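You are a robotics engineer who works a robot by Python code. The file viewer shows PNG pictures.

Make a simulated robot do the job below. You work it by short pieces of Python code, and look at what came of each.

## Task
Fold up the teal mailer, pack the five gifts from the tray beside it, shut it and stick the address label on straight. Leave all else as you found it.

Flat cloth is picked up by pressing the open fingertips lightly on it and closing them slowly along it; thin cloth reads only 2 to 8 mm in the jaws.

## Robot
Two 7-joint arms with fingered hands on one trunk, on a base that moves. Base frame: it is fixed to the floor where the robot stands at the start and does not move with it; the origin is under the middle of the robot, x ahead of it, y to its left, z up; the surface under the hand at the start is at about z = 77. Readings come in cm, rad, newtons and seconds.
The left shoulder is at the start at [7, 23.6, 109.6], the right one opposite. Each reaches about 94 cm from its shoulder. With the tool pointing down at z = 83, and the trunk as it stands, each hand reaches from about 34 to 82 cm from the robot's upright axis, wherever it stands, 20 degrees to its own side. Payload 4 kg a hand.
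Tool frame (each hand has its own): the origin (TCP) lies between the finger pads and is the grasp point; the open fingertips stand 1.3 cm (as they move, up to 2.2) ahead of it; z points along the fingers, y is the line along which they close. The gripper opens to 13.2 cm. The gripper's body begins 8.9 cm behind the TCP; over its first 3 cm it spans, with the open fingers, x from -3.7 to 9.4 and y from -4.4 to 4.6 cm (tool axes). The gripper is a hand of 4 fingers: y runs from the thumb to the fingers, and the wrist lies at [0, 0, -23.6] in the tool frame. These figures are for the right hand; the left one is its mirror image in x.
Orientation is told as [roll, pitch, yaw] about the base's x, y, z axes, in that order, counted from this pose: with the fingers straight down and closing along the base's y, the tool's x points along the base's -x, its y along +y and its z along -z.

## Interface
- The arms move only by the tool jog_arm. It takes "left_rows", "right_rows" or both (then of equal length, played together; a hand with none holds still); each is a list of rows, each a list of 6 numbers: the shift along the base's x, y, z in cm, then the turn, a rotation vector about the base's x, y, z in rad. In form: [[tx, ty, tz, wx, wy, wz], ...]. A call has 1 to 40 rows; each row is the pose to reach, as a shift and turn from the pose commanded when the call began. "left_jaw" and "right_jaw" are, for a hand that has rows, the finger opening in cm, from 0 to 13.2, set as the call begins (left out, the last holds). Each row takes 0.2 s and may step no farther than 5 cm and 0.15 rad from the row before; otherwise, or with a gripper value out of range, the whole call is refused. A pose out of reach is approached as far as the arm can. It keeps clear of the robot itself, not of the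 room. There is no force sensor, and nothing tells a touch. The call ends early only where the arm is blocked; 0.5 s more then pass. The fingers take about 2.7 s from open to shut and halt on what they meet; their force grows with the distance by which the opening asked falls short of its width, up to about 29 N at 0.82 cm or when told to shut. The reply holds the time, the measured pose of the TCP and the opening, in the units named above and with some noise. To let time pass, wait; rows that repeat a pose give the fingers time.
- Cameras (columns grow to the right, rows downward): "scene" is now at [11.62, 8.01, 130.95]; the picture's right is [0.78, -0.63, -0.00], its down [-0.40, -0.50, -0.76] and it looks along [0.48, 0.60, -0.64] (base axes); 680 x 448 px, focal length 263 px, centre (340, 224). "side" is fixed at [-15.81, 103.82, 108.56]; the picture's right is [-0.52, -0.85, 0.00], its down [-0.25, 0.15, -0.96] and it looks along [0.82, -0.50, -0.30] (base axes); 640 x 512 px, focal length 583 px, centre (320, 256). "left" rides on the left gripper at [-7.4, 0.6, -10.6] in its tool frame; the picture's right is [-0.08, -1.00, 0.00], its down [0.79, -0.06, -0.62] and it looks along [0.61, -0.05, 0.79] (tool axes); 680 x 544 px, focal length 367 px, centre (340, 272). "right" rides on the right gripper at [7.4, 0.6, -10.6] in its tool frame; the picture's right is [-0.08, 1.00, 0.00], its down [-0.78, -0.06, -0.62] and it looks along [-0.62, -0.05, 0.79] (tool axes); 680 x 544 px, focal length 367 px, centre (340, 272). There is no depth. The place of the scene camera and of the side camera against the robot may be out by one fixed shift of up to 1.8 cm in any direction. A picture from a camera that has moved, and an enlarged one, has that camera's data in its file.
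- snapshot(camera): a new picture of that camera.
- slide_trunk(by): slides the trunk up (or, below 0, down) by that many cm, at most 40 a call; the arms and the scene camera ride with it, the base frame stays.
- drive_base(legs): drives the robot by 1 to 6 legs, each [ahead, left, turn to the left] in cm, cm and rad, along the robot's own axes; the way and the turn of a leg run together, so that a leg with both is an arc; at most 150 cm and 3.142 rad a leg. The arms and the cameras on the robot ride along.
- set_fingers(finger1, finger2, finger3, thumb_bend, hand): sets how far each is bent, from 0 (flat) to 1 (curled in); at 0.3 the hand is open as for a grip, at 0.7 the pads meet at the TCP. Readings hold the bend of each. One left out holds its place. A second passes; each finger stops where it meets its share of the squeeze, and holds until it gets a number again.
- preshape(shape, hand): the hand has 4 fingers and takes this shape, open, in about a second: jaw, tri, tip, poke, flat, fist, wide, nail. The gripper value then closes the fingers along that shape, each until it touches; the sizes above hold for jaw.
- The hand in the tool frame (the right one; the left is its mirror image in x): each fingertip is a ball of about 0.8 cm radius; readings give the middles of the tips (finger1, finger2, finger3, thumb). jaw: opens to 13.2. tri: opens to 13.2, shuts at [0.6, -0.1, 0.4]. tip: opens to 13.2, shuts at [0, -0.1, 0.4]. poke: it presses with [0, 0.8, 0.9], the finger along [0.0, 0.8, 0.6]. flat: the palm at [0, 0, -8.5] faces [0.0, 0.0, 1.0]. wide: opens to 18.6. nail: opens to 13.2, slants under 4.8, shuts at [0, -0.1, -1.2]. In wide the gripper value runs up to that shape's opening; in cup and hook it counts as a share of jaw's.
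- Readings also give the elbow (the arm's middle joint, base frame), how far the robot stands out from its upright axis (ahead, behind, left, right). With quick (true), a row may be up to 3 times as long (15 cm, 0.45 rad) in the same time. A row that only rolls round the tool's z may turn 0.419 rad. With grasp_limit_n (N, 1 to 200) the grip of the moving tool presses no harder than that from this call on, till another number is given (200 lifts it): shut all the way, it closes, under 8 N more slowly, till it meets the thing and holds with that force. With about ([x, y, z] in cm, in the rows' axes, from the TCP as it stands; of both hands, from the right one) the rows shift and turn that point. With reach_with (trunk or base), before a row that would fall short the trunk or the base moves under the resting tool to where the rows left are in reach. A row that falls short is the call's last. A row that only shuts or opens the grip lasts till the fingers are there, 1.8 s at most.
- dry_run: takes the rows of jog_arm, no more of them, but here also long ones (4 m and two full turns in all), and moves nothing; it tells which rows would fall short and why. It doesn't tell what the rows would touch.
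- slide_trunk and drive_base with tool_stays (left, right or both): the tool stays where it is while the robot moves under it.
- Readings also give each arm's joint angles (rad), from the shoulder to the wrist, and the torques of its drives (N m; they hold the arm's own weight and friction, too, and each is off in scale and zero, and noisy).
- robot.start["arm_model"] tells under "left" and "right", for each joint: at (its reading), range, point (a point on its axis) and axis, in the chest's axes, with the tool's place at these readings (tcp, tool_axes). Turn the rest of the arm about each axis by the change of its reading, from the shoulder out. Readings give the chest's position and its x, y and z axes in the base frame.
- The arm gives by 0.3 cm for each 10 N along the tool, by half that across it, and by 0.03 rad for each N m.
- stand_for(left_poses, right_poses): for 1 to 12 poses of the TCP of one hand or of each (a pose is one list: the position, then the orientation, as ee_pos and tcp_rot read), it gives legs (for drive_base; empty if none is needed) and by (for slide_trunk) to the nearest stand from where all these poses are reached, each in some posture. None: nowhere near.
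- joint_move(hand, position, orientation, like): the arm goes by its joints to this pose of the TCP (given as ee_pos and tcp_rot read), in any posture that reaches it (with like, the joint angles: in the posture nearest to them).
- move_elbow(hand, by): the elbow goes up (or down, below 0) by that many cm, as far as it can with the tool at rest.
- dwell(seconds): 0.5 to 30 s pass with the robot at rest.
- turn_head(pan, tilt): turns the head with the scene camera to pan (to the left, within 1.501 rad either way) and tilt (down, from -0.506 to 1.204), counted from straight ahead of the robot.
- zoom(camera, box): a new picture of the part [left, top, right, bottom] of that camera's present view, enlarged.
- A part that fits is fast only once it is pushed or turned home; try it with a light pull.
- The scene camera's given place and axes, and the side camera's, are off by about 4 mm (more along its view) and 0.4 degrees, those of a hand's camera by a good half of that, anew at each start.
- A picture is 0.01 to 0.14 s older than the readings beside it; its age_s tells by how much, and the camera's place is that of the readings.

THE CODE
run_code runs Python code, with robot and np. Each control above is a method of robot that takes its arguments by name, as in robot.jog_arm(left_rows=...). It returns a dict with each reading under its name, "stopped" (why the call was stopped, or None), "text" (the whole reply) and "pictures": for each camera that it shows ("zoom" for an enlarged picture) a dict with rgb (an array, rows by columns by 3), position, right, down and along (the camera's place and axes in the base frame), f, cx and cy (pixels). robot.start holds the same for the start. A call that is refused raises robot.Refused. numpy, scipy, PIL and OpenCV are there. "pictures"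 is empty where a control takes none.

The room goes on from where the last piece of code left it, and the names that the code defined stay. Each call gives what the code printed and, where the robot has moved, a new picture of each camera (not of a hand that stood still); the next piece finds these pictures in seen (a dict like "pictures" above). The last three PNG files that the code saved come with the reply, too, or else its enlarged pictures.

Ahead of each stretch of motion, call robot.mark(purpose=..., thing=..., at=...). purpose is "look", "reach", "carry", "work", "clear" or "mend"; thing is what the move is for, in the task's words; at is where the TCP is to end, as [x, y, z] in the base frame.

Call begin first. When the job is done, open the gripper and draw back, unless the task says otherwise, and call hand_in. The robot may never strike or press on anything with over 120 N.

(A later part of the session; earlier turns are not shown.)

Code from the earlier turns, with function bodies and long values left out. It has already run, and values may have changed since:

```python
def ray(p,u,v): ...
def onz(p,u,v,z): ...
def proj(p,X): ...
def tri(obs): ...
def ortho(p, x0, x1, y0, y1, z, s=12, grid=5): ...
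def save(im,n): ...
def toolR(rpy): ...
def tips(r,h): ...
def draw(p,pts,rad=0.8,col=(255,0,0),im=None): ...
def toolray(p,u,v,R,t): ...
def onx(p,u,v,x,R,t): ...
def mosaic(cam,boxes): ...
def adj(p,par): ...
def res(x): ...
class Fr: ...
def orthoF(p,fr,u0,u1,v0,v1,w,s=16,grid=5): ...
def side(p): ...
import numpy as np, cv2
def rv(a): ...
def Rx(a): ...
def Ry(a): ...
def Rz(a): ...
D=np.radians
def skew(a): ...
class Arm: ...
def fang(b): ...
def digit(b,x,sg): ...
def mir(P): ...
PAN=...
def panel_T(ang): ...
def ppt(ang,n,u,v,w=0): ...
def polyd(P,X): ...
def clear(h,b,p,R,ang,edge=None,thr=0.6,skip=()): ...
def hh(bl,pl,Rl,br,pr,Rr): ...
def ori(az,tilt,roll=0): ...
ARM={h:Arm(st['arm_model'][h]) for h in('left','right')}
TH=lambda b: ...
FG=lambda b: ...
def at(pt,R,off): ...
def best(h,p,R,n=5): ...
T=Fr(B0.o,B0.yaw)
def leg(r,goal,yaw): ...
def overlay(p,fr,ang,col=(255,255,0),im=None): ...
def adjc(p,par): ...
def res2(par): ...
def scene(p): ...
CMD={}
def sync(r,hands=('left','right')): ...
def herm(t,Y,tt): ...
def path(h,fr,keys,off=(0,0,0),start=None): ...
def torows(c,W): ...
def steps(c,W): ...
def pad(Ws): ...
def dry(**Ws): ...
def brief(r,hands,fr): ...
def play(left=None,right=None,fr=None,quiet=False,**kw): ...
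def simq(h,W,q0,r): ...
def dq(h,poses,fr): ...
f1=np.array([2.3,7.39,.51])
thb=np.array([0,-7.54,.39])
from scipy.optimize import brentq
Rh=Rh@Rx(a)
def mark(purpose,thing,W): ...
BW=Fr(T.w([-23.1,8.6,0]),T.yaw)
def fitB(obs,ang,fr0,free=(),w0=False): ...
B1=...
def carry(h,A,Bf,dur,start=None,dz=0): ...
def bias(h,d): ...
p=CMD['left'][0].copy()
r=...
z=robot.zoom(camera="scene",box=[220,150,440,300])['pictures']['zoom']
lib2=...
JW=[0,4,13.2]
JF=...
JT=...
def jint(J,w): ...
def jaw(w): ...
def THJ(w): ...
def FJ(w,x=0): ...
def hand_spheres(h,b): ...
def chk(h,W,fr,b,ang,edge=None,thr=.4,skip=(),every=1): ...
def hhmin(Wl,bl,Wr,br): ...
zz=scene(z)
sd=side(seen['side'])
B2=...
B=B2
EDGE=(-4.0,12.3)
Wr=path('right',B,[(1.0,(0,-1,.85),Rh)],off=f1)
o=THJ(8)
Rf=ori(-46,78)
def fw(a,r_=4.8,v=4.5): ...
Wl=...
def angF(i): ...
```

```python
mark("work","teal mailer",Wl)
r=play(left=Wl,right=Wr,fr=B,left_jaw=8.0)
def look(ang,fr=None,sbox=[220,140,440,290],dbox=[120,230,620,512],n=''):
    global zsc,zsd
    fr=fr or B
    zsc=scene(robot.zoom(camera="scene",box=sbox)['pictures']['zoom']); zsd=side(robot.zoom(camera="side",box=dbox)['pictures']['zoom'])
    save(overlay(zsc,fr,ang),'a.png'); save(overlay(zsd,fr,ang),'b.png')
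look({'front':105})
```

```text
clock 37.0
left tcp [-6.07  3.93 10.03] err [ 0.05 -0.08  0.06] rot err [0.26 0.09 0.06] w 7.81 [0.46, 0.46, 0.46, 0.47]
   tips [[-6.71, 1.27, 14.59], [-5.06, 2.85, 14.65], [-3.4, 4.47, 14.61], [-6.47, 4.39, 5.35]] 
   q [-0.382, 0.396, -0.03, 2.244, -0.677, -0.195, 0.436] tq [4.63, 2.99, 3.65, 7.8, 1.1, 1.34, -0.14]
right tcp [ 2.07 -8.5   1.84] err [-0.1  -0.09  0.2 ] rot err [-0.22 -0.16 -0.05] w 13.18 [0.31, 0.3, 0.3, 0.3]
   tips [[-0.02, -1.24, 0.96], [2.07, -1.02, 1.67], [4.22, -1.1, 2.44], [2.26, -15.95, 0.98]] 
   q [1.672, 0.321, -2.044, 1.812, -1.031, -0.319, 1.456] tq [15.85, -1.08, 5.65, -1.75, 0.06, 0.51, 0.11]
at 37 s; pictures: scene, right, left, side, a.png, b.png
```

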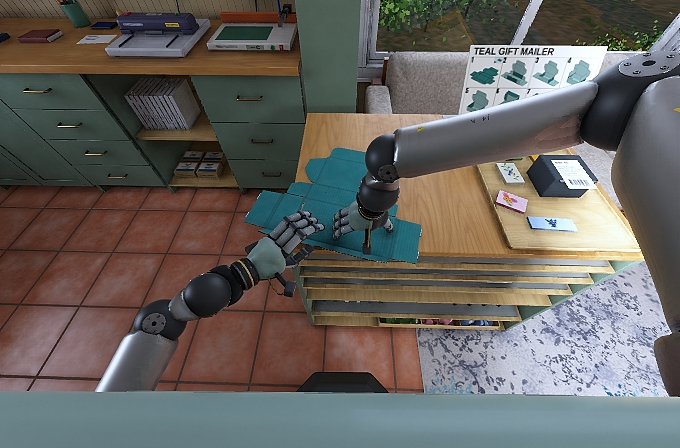

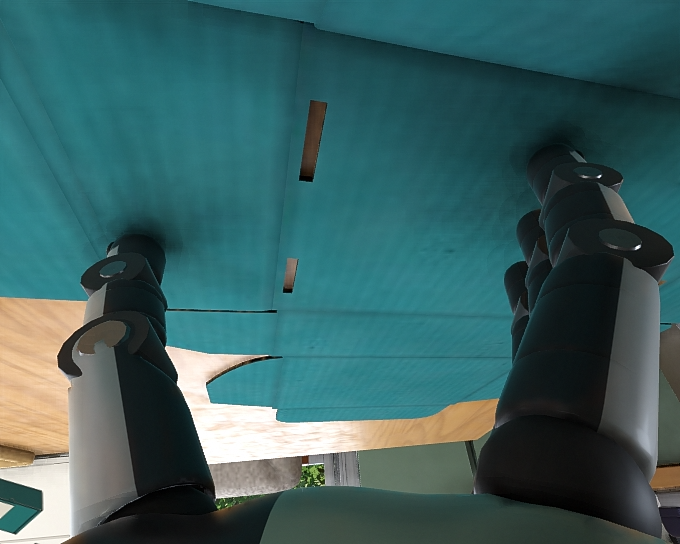

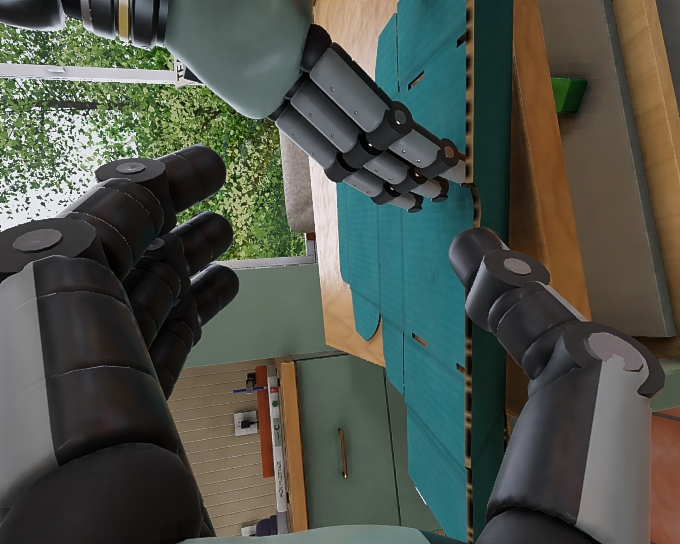

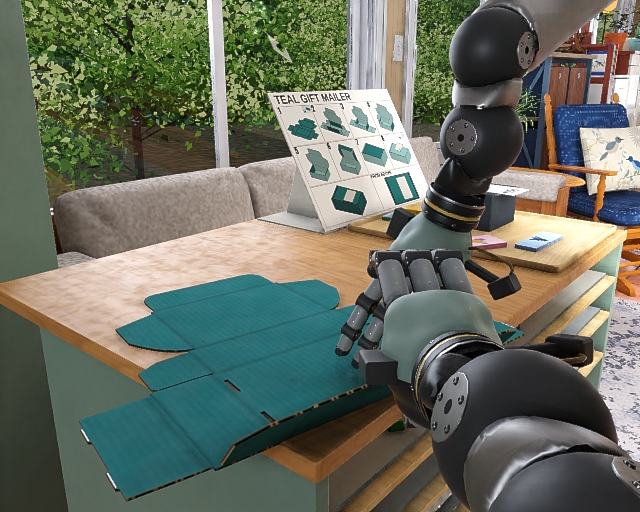

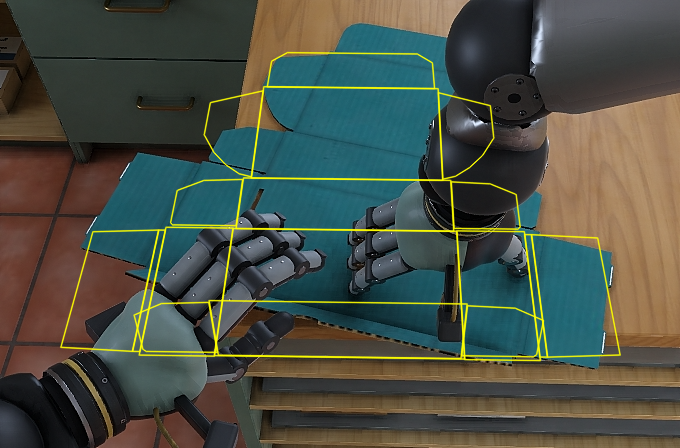

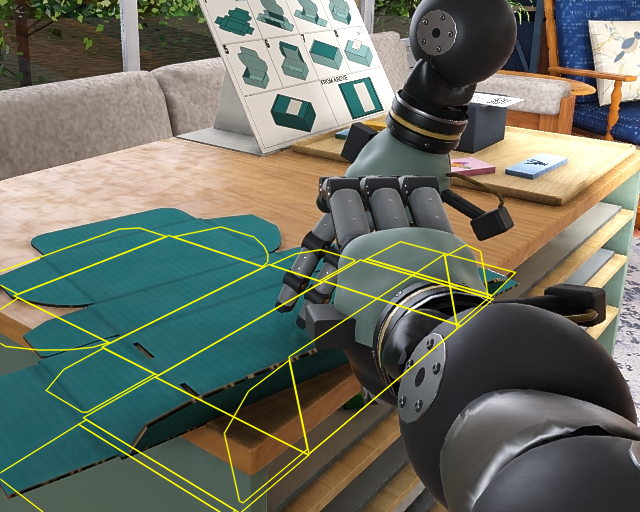

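```python
sd=side(seen['side']); rc=seen['right']; lc=seen['left']
B3,A3=fitB([(zsc,82,247,'iL',(-6.3,24.25,.15)),(zsc,137,153,'iL',(6.3,24.25,.15)),(zsc,597,366,'iR',(-6.3,-24.25,.15)),(zsc,612,253,'iR',(6.3,-24.25,.15)),
 (sd,267,415,'base',(-3.62,10.15,.15)),(sd,232,385,'base',(3.62,10.15,.15)),(rc,313,140,'base',(-3.62,-10.15,.15)),(rc,290,275,'base',(3.62,-10.15,.15)),
 (sd,233,447,'eFL',(-11.6,16.95,0)),(sd,220,467,'eFL',(-7.4,16.95,0)),(lc,470,185,'front',(-13.35,-1.1,0)),(lc,470,240,'front',(-13.35,1.1,0))],{'front':40},B,free=('front',))
save(overlay(zsc,B3,A3),'a.png');save(overlay(sd,B3,A3),'b.png');save(overlay(lc,B3,A3),'c.png')
print(B3.l(tips(r,'right')),B3.l(tips(r,'left')))
```

```text
fit [-18.45   8.48   0.  ] -14.3 {'front': 47.5} res [0.04 0.17 0.21 0.14 0.35 0.1  0.18 0.15 0.23 0.18 0.2  0.09]
[[ -4.12  -2.2    0.96]
 [ -2.16  -1.47   1.67]
 [ -0.05  -1.01   2.44]
 [  1.74 -15.88   0.98]] [[-11.23  -1.44  14.59]
 [-10.03   0.5   14.65]
 [ -8.82   2.48  14.61]
 [-11.78   1.64   5.35]]
at 37 s; pictures: a.png, b.png, c.png
```

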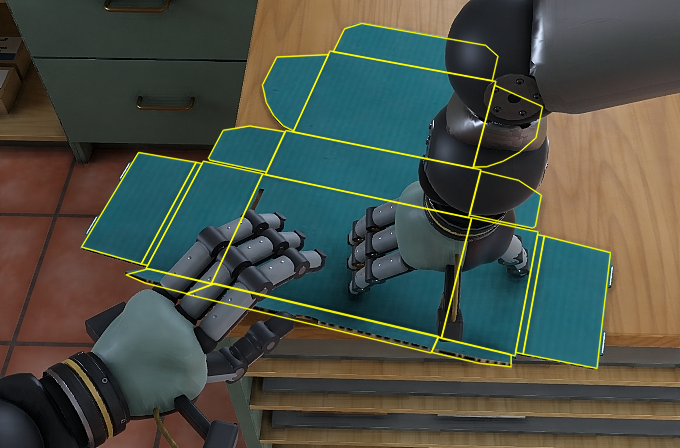

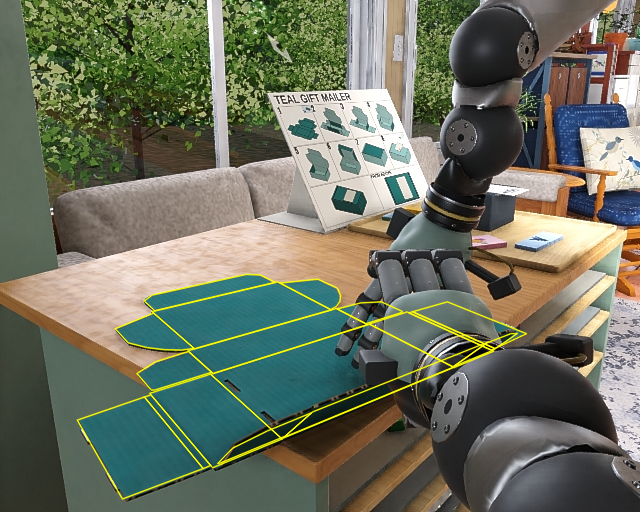

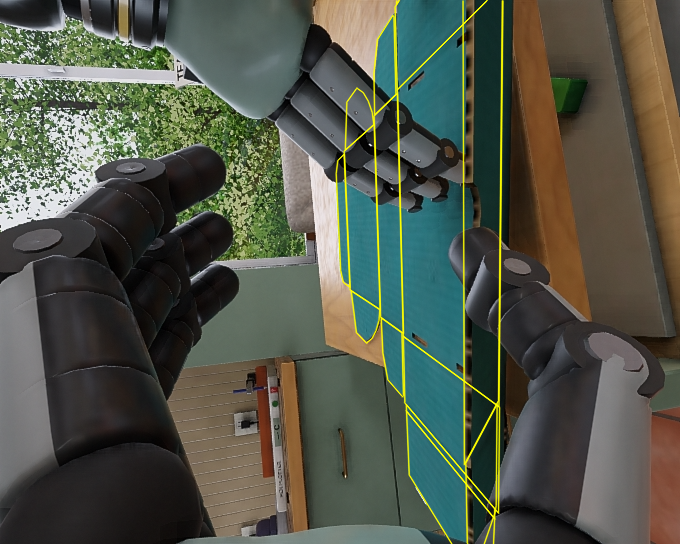

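```python
B=B3
c=B.l(CMD['right'][0]+CMD['right'][1]@f1); print(c)
Wr=path('right',B,[(.5,c+[0,0,1.2],None),(1.0,(.3,1.5,2.0),Rh),(.9,(.3,1.5,.45),Rh)],off=f1)
Rf=ori(-35,80)
Wl=path('left',B,[(.7,(-13.6,2.6,5.2),None),(.7,(-14,3.8,2.4),None),(.8,fw(22,4.4,3.8),Rf)],off=o)
Wn=path('left',B,[(.4,fw(a,4.4,3.8),Rf) for a in range(35,111,15)],off=o,start=Wl[-1])
d=dry(left=Wl+Wn,right=Wr)
print(hhmin(Wl+Wn,8,Wr,13.2), clear('right',13.2,B.l(Wr[-1][0]),B.R.T@Wr[-1][1],{'front':110},thr=2),clear('right',13.2,B.l(Wr[-1][0]),B.R.T@Wr[-1][1],{'front':80},thr=2))
chk('left',Wl,B,8,{'front':30},None,thr=.5)
if 'every row' in d['text']:
    mark("mend","teal mailer",Wl)
    r=play(left=Wl,right=Wr,fr=B)
    look(A3)
```

```text
[-4.17 -1.96  0.85]
23 rows {'left': (np.float64(1.15), 0.024), 'right': (np.float64(1.09), 0.072)}
every row is in reach
left fingertips at the last pose, as now bent (base frame): [[24.6, 74.2, 91.1], [25.8, 76.2, 91.1], [26.9, 78.2, 91.1], [24.1, 77.2, 81.4]]
right fingertips at the last pose, as now bent (base frame): [[30.8, 75.3, 77.6], [32.9, 75.5, 78.3], [35.1, 75.7, 79.0], [34.4, 60.6, 77.7]]
((3.0, 'palm', 'f1T'), 22) {'base': ('f1T', -0.64), 'front': ('f1p', 1.8), 'back': ('f3T', 1.87), 'oR': ('thT', -0.64), 'table': ('thT', -0.34)} {'base': ('f1T', -0.64), 'front': ('cam', 1.15), 'back': ('f3T', 1.87), 'oR': ('thT', -0.64), 'table': ('thT', -0.34)}
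left 8 {'table': ('thd', 0.19)}
left 9 {'table': ('thd', -0.19)}
left 10 {'table': ('thd', -0.34)}
clock 41.0
left tcp [-11.03   3.33   5.8 ] err [-0.1  -0.18 -0.05] rot err [ 0.2  -0.12 -0.24] w 7.99 [0.46, 0.46, 0.46, 0.46]
   tips [[-11.31, 0.69, 10.41], [-9.99, 2.54, 10.47], [-8.66, 4.44, 10.43], [-11.4, 3.57, 0.82]] 
   q [-0.344, 0.426, -0.021, 2.056, -0.717, 0.007, 0.358] tq [4.46, 4.35, 4.76, 8.16, 0.73, 1.35, 0.0]
right tcp [ 2.35 -5.91  1.64] err [-0.11 -0.    0.4 ] rot err [-0.44  0.12  0.1 ] w 13.08 [0.29, 0.3, 0.3, 0.31]
   tips [[0.16, 1.56, 0.85], [2.33, 1.57, 1.44], [4.49, 1.5, 2.2], [2.55, -13.6, 1.09]] 
   q [1.634, 0.187, -2.002, 1.595, -1.127, -0.265, 1.658] tq [13.91, 0.26, 4.1, -2.6, 0.12, 0.46, 0.04]
at 41 s; pictures: scene, right, left, side, a.png, b.png
```

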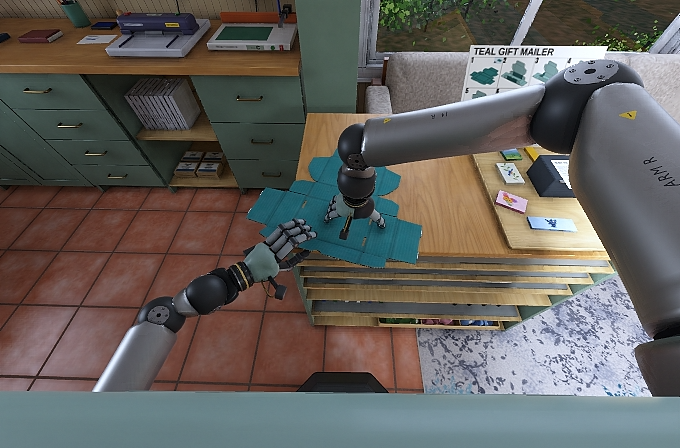

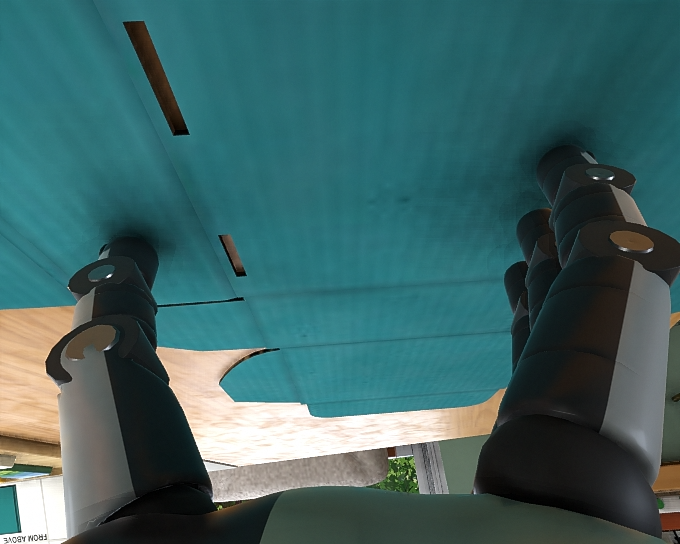

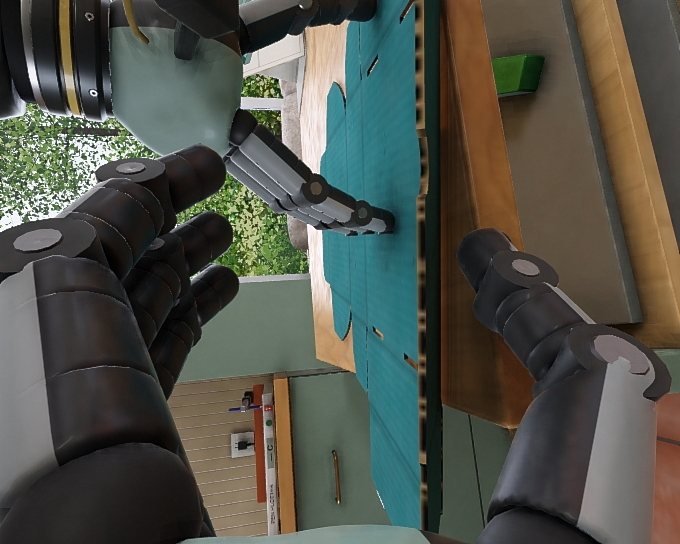

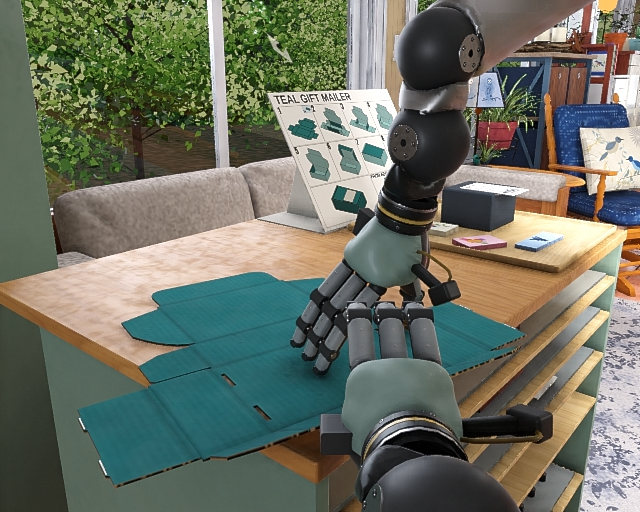

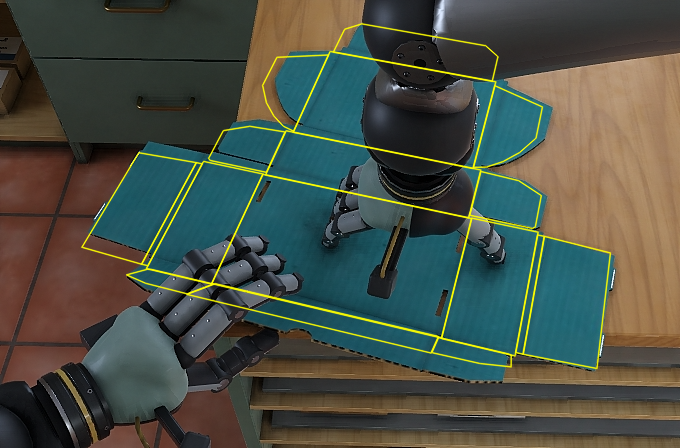

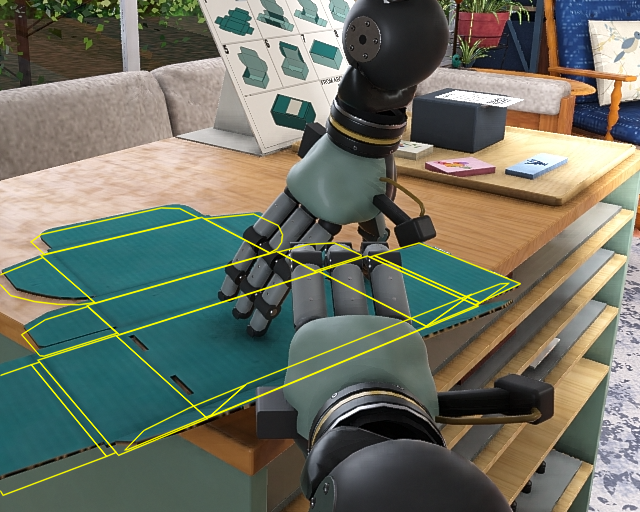

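```python
sd=side(seen['side']); rc=seen['right']; lc=seen['left']
B4,A4=fitB([(zsc,90,232,'iL',(-6.3,24.25,.15)),(zsc,148,142,'iL',(6.3,24.25,.15)),(zsc,595,369,'iR',(-6.3,-24.25,.15)),(zsc,612,255,'iR',(6.3,-24.25,.15)),
 (sd,262,411,'base',(-3.62,10.15,.15)),(sd,229,381,'base',(3.62,10.15,.15)),(rc,157,78,'base',(-3.62,-10.15,.15)),(rc,232,256,'base',(3.62,-10.15,.15)),
 (lc,420,135,'front',(-13.35,-1.1,0)),(lc,421,196,'front',(-13.35,1.1,0))],{'front':25},B,free=('front',))
print(B4.l(tips(r,'right')),B4.l(tips(r,'left')))
save(overlay(lc,B4,A4),'c.png')
```

```text
fit [-17.72   8.23   0.  ] -16.57 {'front': 28.1} res [0.14 0.08 0.1  0.13 0.2  0.15 0.12 0.09 0.14 0.04]
[[ -0.66   1.6    0.85]
 [  1.5    1.7    1.44]
 [  3.66   1.71   2.2 ]
 [  2.32 -13.45   1.09]] [[-12.1    0.27  10.41]
 [-10.85   2.18  10.47]
 [ -9.59   4.13  10.43]
 [-12.3    3.15   0.82]]
at 41 s; pictures: c.png
```

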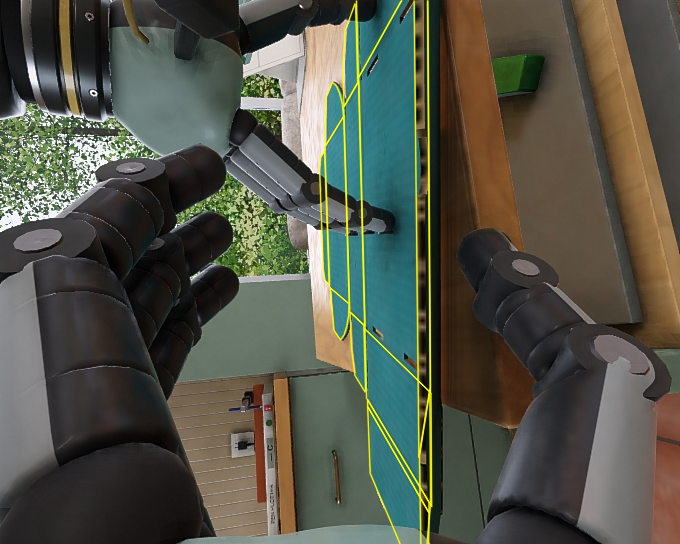

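```python
B=B4
Wr=path('right',B,[(.4,B.l(CMD['right'][0])+[0,0,-.3],None)])
Wl=path('left',B,[(.6,fw(32,4.5,3.6),Rf)]+[(.4,fw(a,4.4,3.6),Rf) for a in (45,58,71,84,97,110)],off=o)
print(hhmin(Wl,8,Wr,13.2))
mark("work","teal mailer",Wl)
r=play(left=Wl,right=Wr,fr=B)
look({'front':110})
```

```text
((2.7, 'palm', 'f1T'), 14)
clock 44.5
left tcp [-6.05  3.34  9.47] err [-0.15  0.03 -0.09] rot err [ 0.26  0.47 -0.03] w 7.8 [0.46, 0.46, 0.46, 0.47]
   tips [[-6.27, 0.7, 14.08], [-4.96, 2.56, 14.13], [-3.63, 4.46, 14.08], [-6.39, 3.66, 4.9]] 
   q [-0.117, 0.442, -0.075, 2.0, -0.787, -0.066, 0.489] tq [10.45, 2.76, 5.72, 8.3, 2.39, 2.04, -0.32]
right tcp [ 1.99 -5.8   1.78] err [ 0.07 -0.03  0.84] rot err [-0.54 -0.18 -0.34] w 13.19 [0.29, 0.3, 0.3, 0.3]
   tips [[-0.42, 1.59, 0.97], [1.74, 1.67, 1.56], [3.89, 1.67, 2.34], [2.45, -13.42, 1.18]] 
   q [1.634, 0.182, -2.002, 1.59, -1.133, -0.269, 1.665] tq [10.43, -1.42, 2.58, -0.53, 0.22, 1.61, -0.03]
at 45 s; pictures: scene, left, side, a.png, b.png
```

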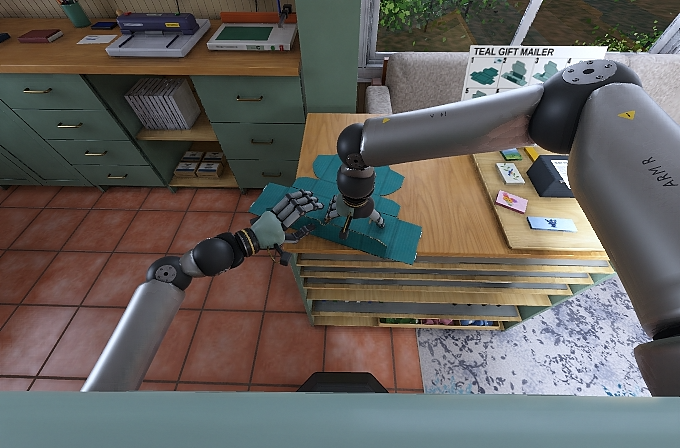

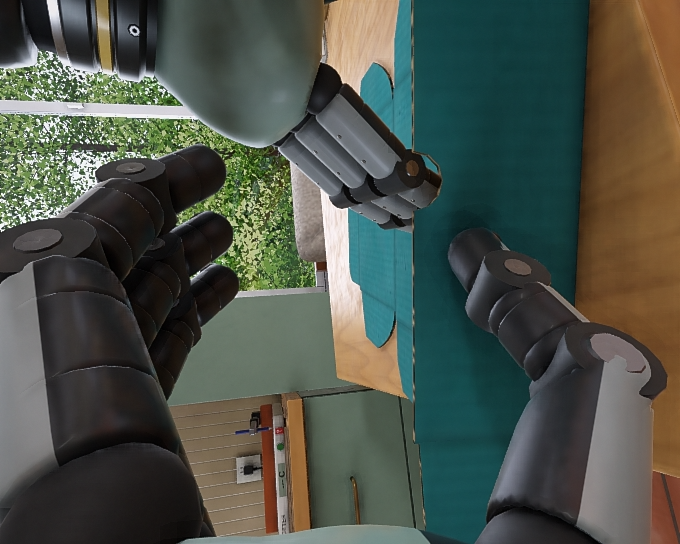

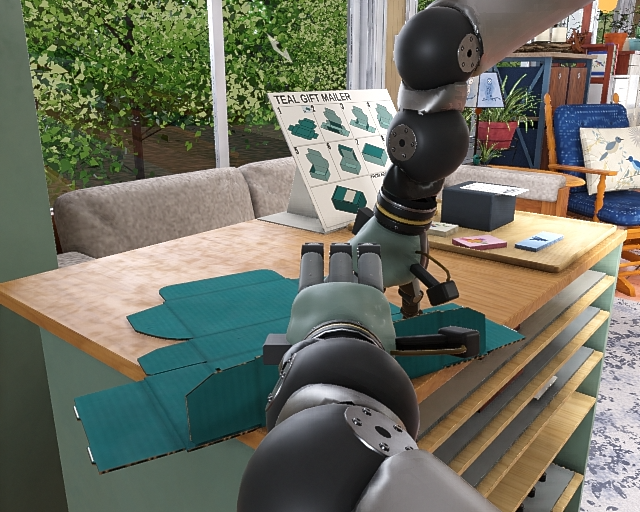

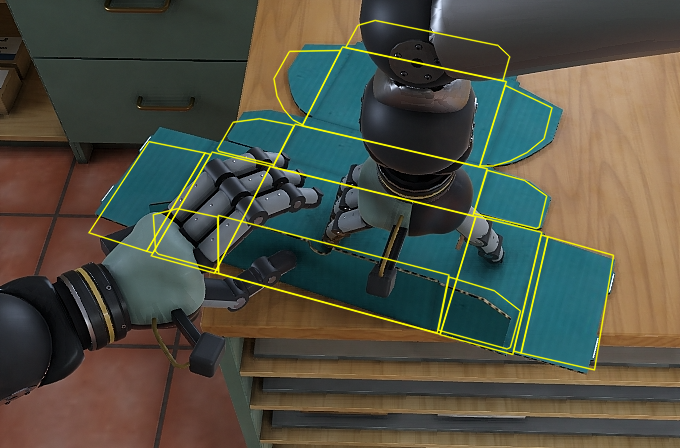

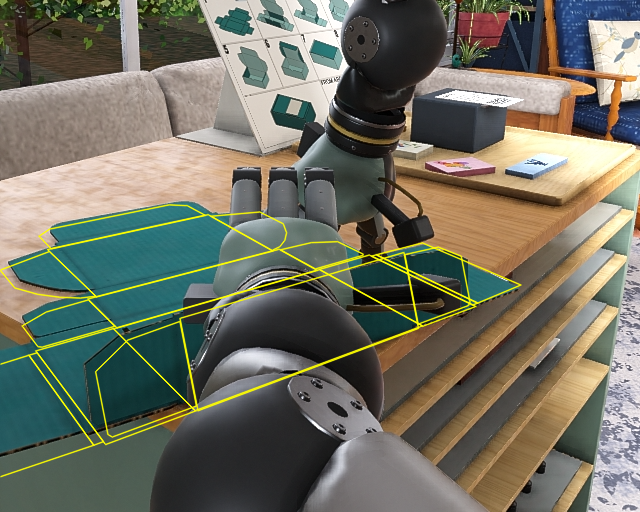

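```python
rLoad=r
sd=side(seen['side']); rc=robot.snapshot(camera='right')['pictures']['right']; lc=seen['left']
ze=side(robot.zoom(camera="side",box=[60,330,285,510])['pictures']['zoom'])
zf=scene(robot.zoom(camera="scene",box=[330,200,430,266])['pictures']['zoom'])
save(ze['rgb'],'a.png');save(zf['rgb'],'b.png');save(rc['rgb'],'c.png')
```

```text
at 45 s; pictures: a.png, b.png, c.png
```

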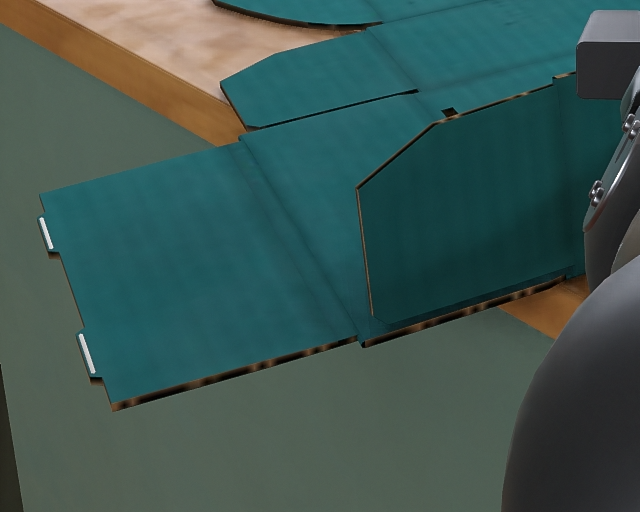

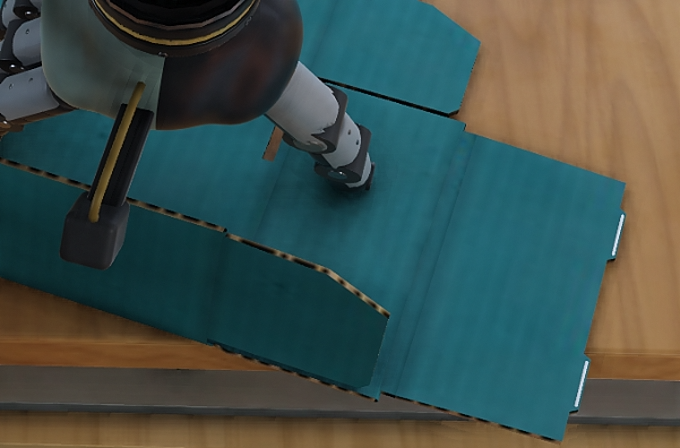

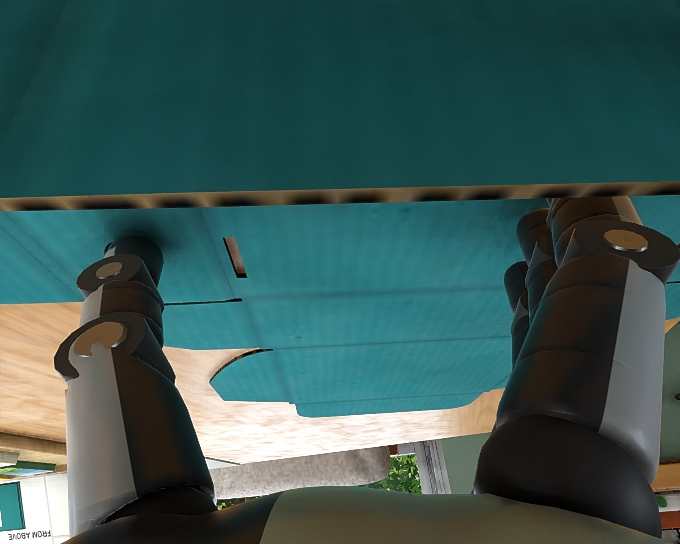

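```python
B5,A5=fitB([(ze,112,404,'iL',(-6.3,24.25,.15)),(ze,40,194,'iL',(6.3,24.25,.15)),(zf,563,437,'iR',(-6.3,-24.25,.15)),(zf,625,183,'iR',(6.3,-24.25,.15)),
 (rc,235,256,'base',(3.62,-10.15,.15)),
 (ze,357,188,'eFL',(-11.6,16.95,0)),(ze,436,122,'eFL',(-12.95,14.45,0)),(ze,554,77,'front',(-13.35,10.5,0)),(zf,388,316,'eFR',(-11.6,-16.95,0)),(zf,328,271,'eFR',(-12.95,-14.45,0)),(zf,226,231,'front',(-13.35,-10.5,0)),
 (lc,413,153,'front',(-13.35,-1.1,0)),(lc,413,228,'front',(-13.35,1.1,0))],{'front':100},B,free=('front','eFL','eFR','oL'))
print(B5.l(tips(r,'right')),B5.l(tips(r,'left')))
save(overlay(ze,B5,A5),'a.png');save(overlay(zf,B5,A5),'b.png')
```

```text
fit [-16.83   8.26   0.  ] -19.74 {'front': 98.5, 'eFL': -0.4, 'eFR': 0.2, 'oL': 0.6} res [0.16 0.17 0.16 0.14 0.23 0.16 0.19 0.14 0.01 0.01 0.06 0.17 0.74]
[[ -1.34   1.23   0.97]
 [  0.81   1.43   1.56]
 [  2.96   1.55   2.34]
 [  2.36 -13.6    1.18]] [[-7.13  0.02 14.08]
 [-5.92  1.95 14.13]
 [-4.7   3.92 14.08]
 [-7.41  2.97  4.9 ]]
at 45 s; pictures: a.png, b.png
```

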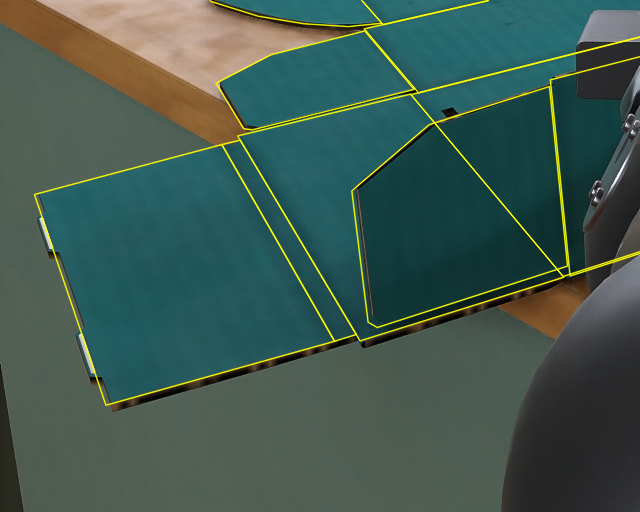

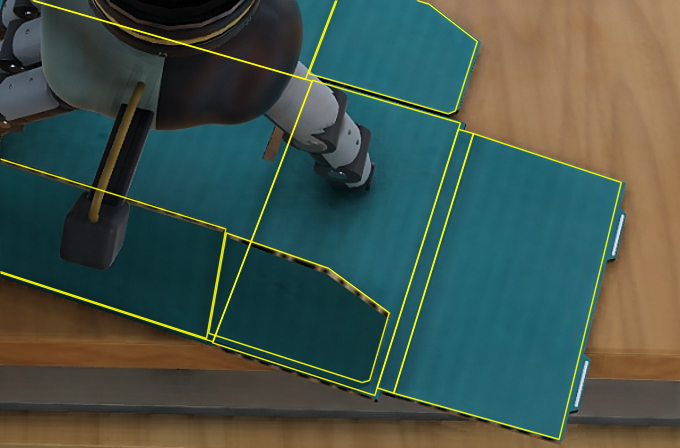

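```python
B=B5
Wl=path('left',B,[(1.2,(-11.5,4.6,4.6),None)],off=o)
mark("clear","teal mailer",Wl)
r=play(left=Wl,fr=B)
ze=side(robot.zoom(camera="side",box=[60,330,285,510])['pictures']['zoom'])
zf=scene(robot.zoom(camera="scene",box=[330,200,430,266])['pictures']['zoom'])
save(overlay(ze,B,{'front':78}),'a.png');save(overlay(zf,B,{'front':78}),'b.png')
def force(h,ra,rb):
    A=ARM[h];C=np.array(ra['chest axes']);C=C.T if abs(C[0,1]-np.sin(ra['robot x, y, heading'][2]))<.05 else C
    p,R,J=A.jac(np.array(ra[h+'_joint angles']));dt=np.array(ra[h+'_joint torques'])-np.array(rb[h+'_joint torques'])
    return (C@np.linalg.lstsq(J[:3].T/100,dt,rcond=None)[0])@B.R
print(force('left',rLoad,r))
```

```text
clock 46.5
left tcp [-11.23   4.3    9.58] err [-0.15 -0.04  0.03] rot err [ 0.04 -0.15 -0.15] w 7.9 [0.46, 0.46, 0.46, 0.46]
   tips [[-11.36, 1.66, 14.19], [-10.14, 3.59, 14.26], [-8.92, 5.56, 14.21], [-11.73, 4.6, 4.59]] 
   q [-0.243, 0.496, 0.014, 2.07, -0.787, 0.016, 0.496] tq [6.35, 5.05, 5.46, 7.48, 1.08, 1.26, -0.06]
[11.08 -2.69  1.97]
at 46 s; pictures: scene, left, side, a.png, b.png
```

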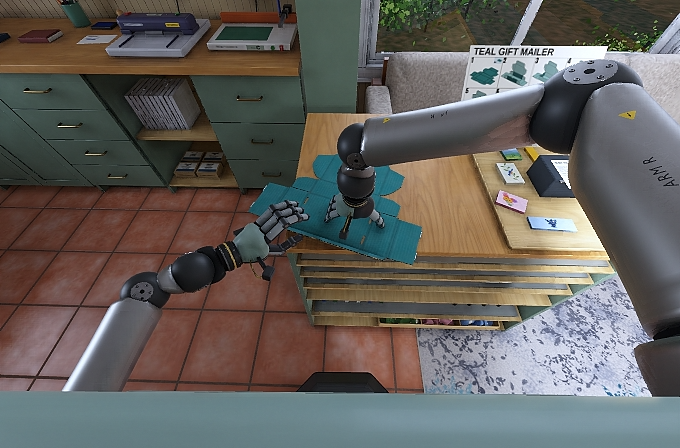

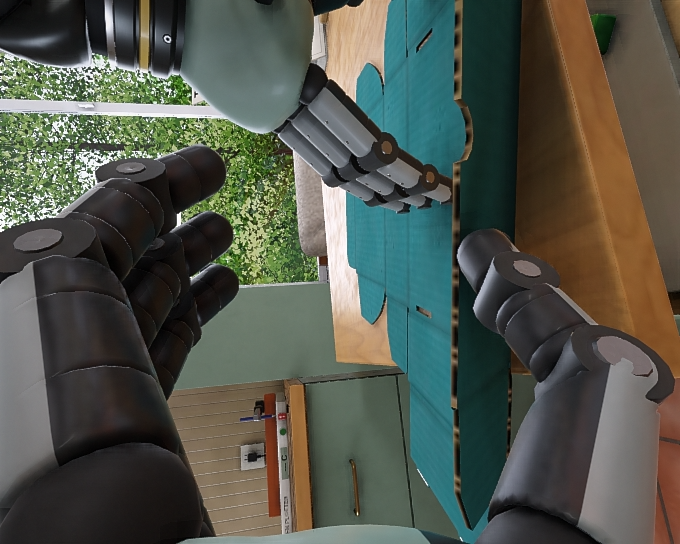

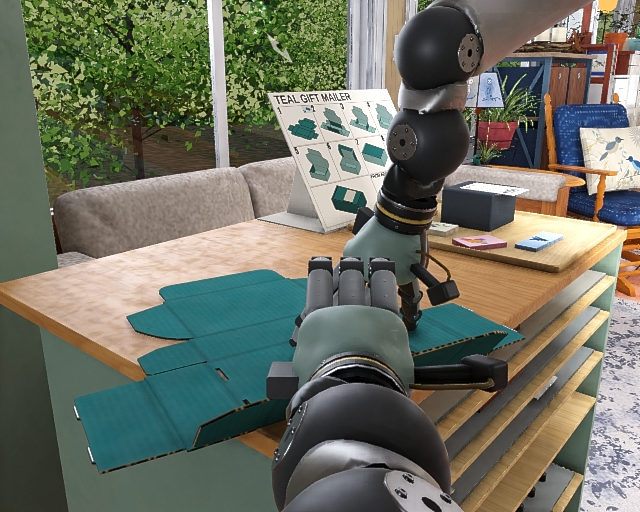

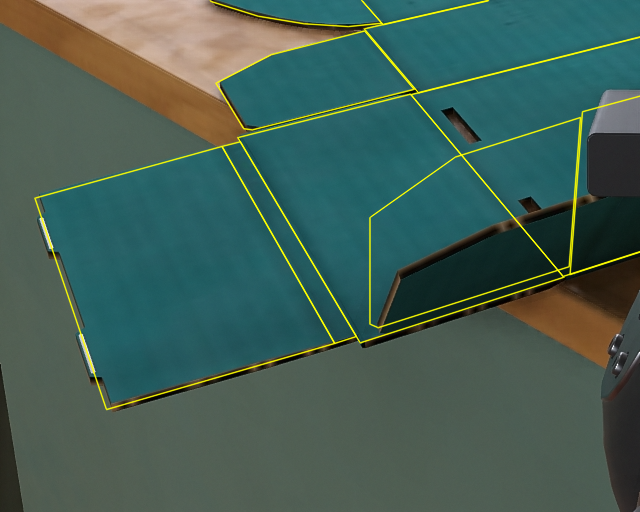

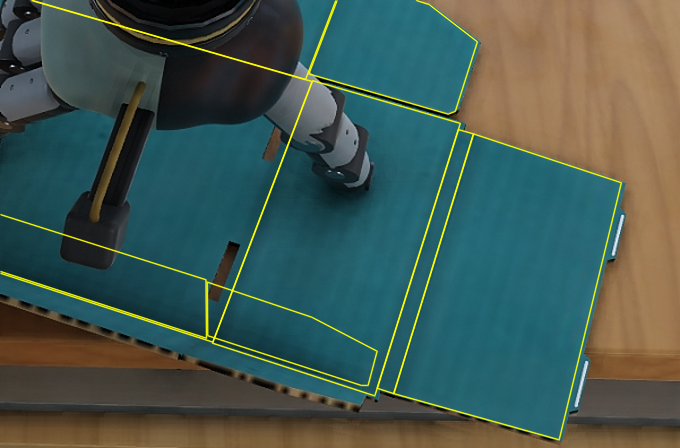

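```python
_,A6=fitB([(ze,112,404,'iL',(-6.3,24.25,.15)),(zf,563,437,'iR',(-6.3,-24.25,.15)),(zf,625,183,'iR',(6.3,-24.25,.15)),
 (ze,399,274,'eFL',(-11.6,16.95,0)),(ze,503,227,'eFL',(-12.95,14.45,0)),(zf,362,407,'eFR',(-11.6,-16.95,0)),(zf,182,357,'front',(-13.35,-10.5,0)),
 (seen['left'],458,100,'front',(-13.35,-1.1,0)),(seen['left'],457,165,'front',(-13.35,1.1,0))],{'front':52},B,free=('front',))
def edge_clear(h,W,b):
    m=(99,)
    for i,(p,R) in enumerate(W):
        S,N=hand_spheres(h,b);X=T.l(S[:,:3]@R.T+p)
        q=np.c_[-26.9-X[:,0],X[:,1]-20.9,X[:,2]];dd=np.linalg.norm(np.maximum(q,0),axis=1)+np.minimum(q.max(1),0)-S[:,3]
        m=min(m,(round(float(dd.min()),2),N[dd.argmin()],i))
    return m
def fw(a,r_=4.8,v=4.5,d=1.1): return ppt({'front':a},'front',-6.9-r_,v,-d)
Rh2=Rh@Rx(D(1.2)); print((Rh2@(thb-f1))[2])
if (Rh2@(thb-f1))[2]<0: Rh2=Rh@Rx(D(-1.2))
c=B.l(CMD['right'][0]+CMD['right'][1]@f1); print(c)
Wr=path('right',B,[(.6,[c[0],c[1],1.7],None),(.8,(1.9,4.5,1.7),Rh2),(.8,(1.9,4.5,-.1),Rh2)],off=f1)
Wl=[CMD['left']]*7+path('left',B,[(.9,fw(48,4.7,6.3),ori(-30,78))]+[(.45,fw(a,4.7,6.3),ori(-30,np.interp(a,[50,140],[78,60]))) for a in (62,76,90,104,117,129,140)],off=o)
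d=dry(left=Wl,right=Wr)
print(hhmin(Wl,8,Wr,13.2),edge_clear('left',Wl,8), [clear('right',13.2,B.l(Wr[-1][0]),B.R.T@Wr[-1][1],{'front':a},thr=1.5,skip=('base',)) for a in(90,115,140)])
print(clear('left',8,B.l(Wl[-1][0]),B.R.T@Wl[-1][1],{'front':140},thr=2))
```

```text
fit [-16.7    8.08   0.  ] -19.83 {'front': 51.7} res [0.06 0.03 0.08 0.13 0.3  0.09 0.09 0.17 0.24]
0.29715989267963056
[-1.44  1.18  0.15]
28 rows {'left': (np.float64(0.8), 0.022), 'right': (np.float64(1.39), 0.035)}
every row is in reach
left fingertips at the last pose, as now bent (base frame): [[31.6, 76.0, 89.3], [32.8, 78.0, 89.3], [33.9, 79.9, 89.3], [28.4, 80.6, 80.9]]
right fingertips at the last pose, as now bent (base frame): [[34.2, 78.6, 77.1], [36.3, 78.6, 77.8], [38.5, 78.6, 78.5], [36.3, 63.6, 77.3]]
((-0.1, 'palm', 'f1T'), 25) (1.79, 'thd', 10) [{'front': ('cam', 0.6), 'back': ('f3T', 0.39), 'oR': ('thT', -0.63), 'table': ('f1T', -0.89)}, {'back': ('f3T', 0.39), 'oR': ('thT', -0.63), 'table': ('f1T', -0.89)}, {'front': ('f1m', 1.01), 'back': ('f3T', 0.39), 'oR': ('thT', -0.63), 'table': ('f1T', -0.89)}]
{'front': ('thT', 0.15)}
at 46 s; pictures: scene, side
```

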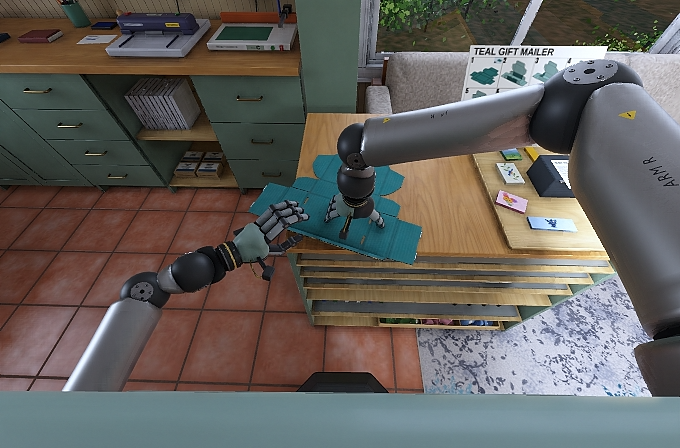

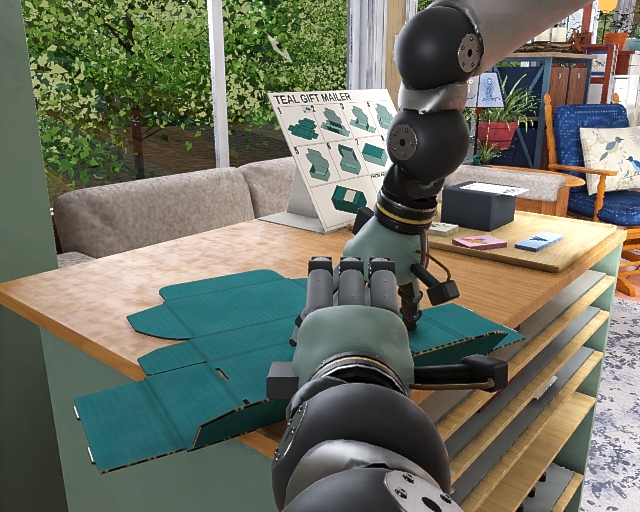

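```python
o=THJ(5)
Wr=[CMD['right']]*2+path('right',B,[(.6,[c[0],c[1],1.7],None),(.8,(1.9,4.2,1.7),Rh2),(.8,(1.9,4.2,-.1),Rh2)],off=f1)
Wl=path('left',B,[(.7,(-12.8,5.4,5.8),None),(1.5,fw(36,4.7,6.6),ori(-30,72))],off=o)
Wn=path('left',B,[(.45,fw(a,4.7,6.6),ori(-30,np.interp(a,[50,140],[72,66]))) for a in (48,62,76,90,104,117,129,140)],off=o,start=Wl[-1])
d=dry(left=Wl+Wn,right=Wr)
print(hhmin(Wl+Wn,5,Wr,13.2),edge_clear('left',Wl+Wn,5),clear('left',5,B.l(Wn[-1][0]),B.R.T@Wn[-1][1],{'front':140},thr=2))
S,N=hand_spheres('left',5)
for a,w in((90,Wn[8]),(140,Wn[-1])):
    Rp,t=panel_T({'front':a})['front'];X=B.l(S[:,:3]@w[1].T+w[0]);dd=polyd(PAN['front'][3],(X-t)@Rp)-S[:,3]-.15
    print([(N[i],round(dd[i],2)) for i in np.argsort(dd)[:8]])
chk('left',Wl,B,lambda i:max(5,8-i),{'front':50},None,thr=.2)
```

```text
29 rows {'left': (np.float64(0.82), 0.028), 'right': (np.float64(1.31), 0.035)}
every row is in reach
left fingertips at the last pose, as now bent (base frame): [[30.3, 77.1, 88.4], [31.5, 79.0, 88.4], [32.6, 81.0, 88.4], [27.9, 81.2, 79.5]]
right fingertips at the last pose, as now bent (base frame): [[34.2, 78.3, 77.1], [36.3, 78.3, 77.8], [38.5, 78.3, 78.5], [36.3, 63.3, 77.3]]
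((1.7, 'palm', 'f1T'), 28) (0.66, 'thd', 10) {'front': ('thT', 0.15)}
[('thT', np.float64(0.15)), ('thd', np.float64(0.82)), ('thd', np.float64(1.52)), ('thd', np.float64(1.91)), ('thm', np.float64(3.05)), ('f1T', np.float64(3.49)), ('f2T', np.float64(3.61)), ('thm', np.float64(3.98))]
[('thT', np.float64(0.15)), ('thd', np.float64(0.58)), ('thd', np.float64(1.04)), ('thd', np.float64(1.19)), ('thm', np.float64(1.94)), ('thm', np.float64(2.49)), ('thm', np.float64(2.85)), ('thp', np.float64(3.99))]
left 0 {'front': ('thT', -0.03)}
left 10 {'table': ('thm', 0.11)}
at 46 s; pictures: scene, side
```

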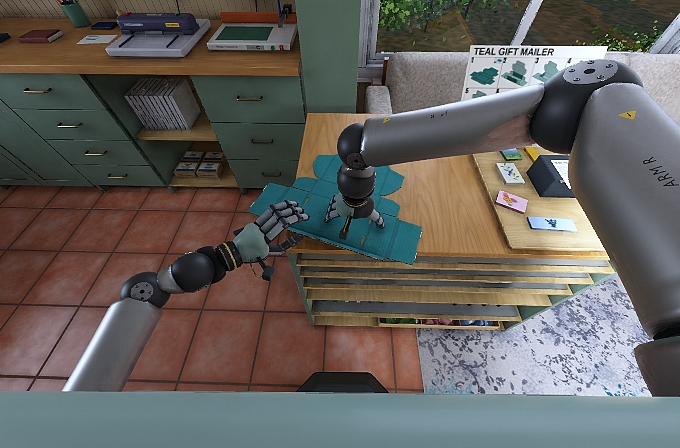

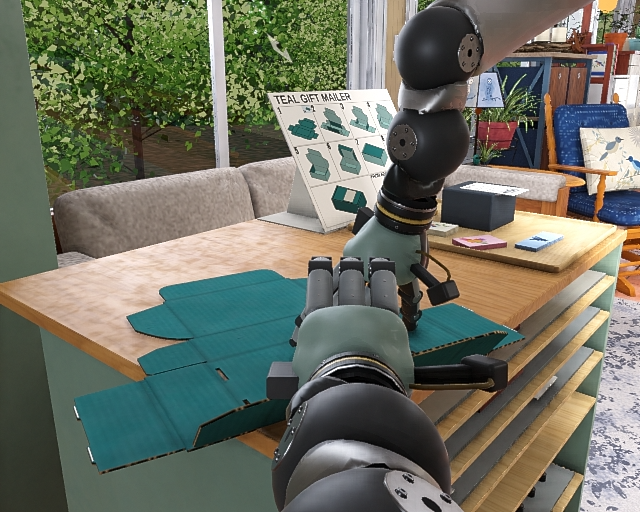

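```python
Wl=path('left',B,[(.7,(-12.8,5.4,5.8),None),(1.5,fw(39,4.8,6.6),ori(-30,72))],off=o)
mark("mend","teal mailer",Wl)
r=play(left=Wl,right=Wr,fr=B,left_jaw=5.0); rFree=r
ze=side(robot.zoom(camera="side",box=[60,330,285,510])['pictures']['zoom'])
zf=scene(robot.zoom(camera="scene",box=[330,200,430,266])['pictures']['zoom'])
save(overlay(ze,B,{'front':50}),'a.png');save(overlay(zf,B,{'front':50}),'b.png')
```

```text
clock 50.2
left tcp [-10.66   6.23   5.68] err [ 0.03 -0.   -0.01] rot err [-0.01 -0.02 -0.09] w 5.02 [0.55, 0.55, 0.55, 0.55]
   tips [[-10.5, 3.5, 8.62], [-9.43, 5.5, 8.7], [-8.28, 7.45, 8.64], [-11.27, 6.59, 2.21]] 
   q [-0.202, 0.522, -0.009, 2.014, -0.813, -0.093, 0.51] tq [6.72, 5.91, 5.76, 7.59, 1.02, 1.27, -0.08]
right tcp [ 3.83 -3.21  1.87] err [-0.18 -0.    1.04] rot err [0.7  0.18 0.06] w 13.2 [0.3, 0.3, 0.3, 0.27]
   tips [[1.67, 4.22, 1.08], [3.87, 4.27, 1.67], [6.03, 4.18, 2.43], [4.08, -10.79, 1.12]] 
   q [1.621, 0.084, -2.009, 1.391, -1.136, -0.19, 1.677] tq [11.02, -0.13, 1.49, -1.9, 0.04, 0.77, 0.07]
at 50 s; pictures: scene, right, left, side, a.png, b.png
```

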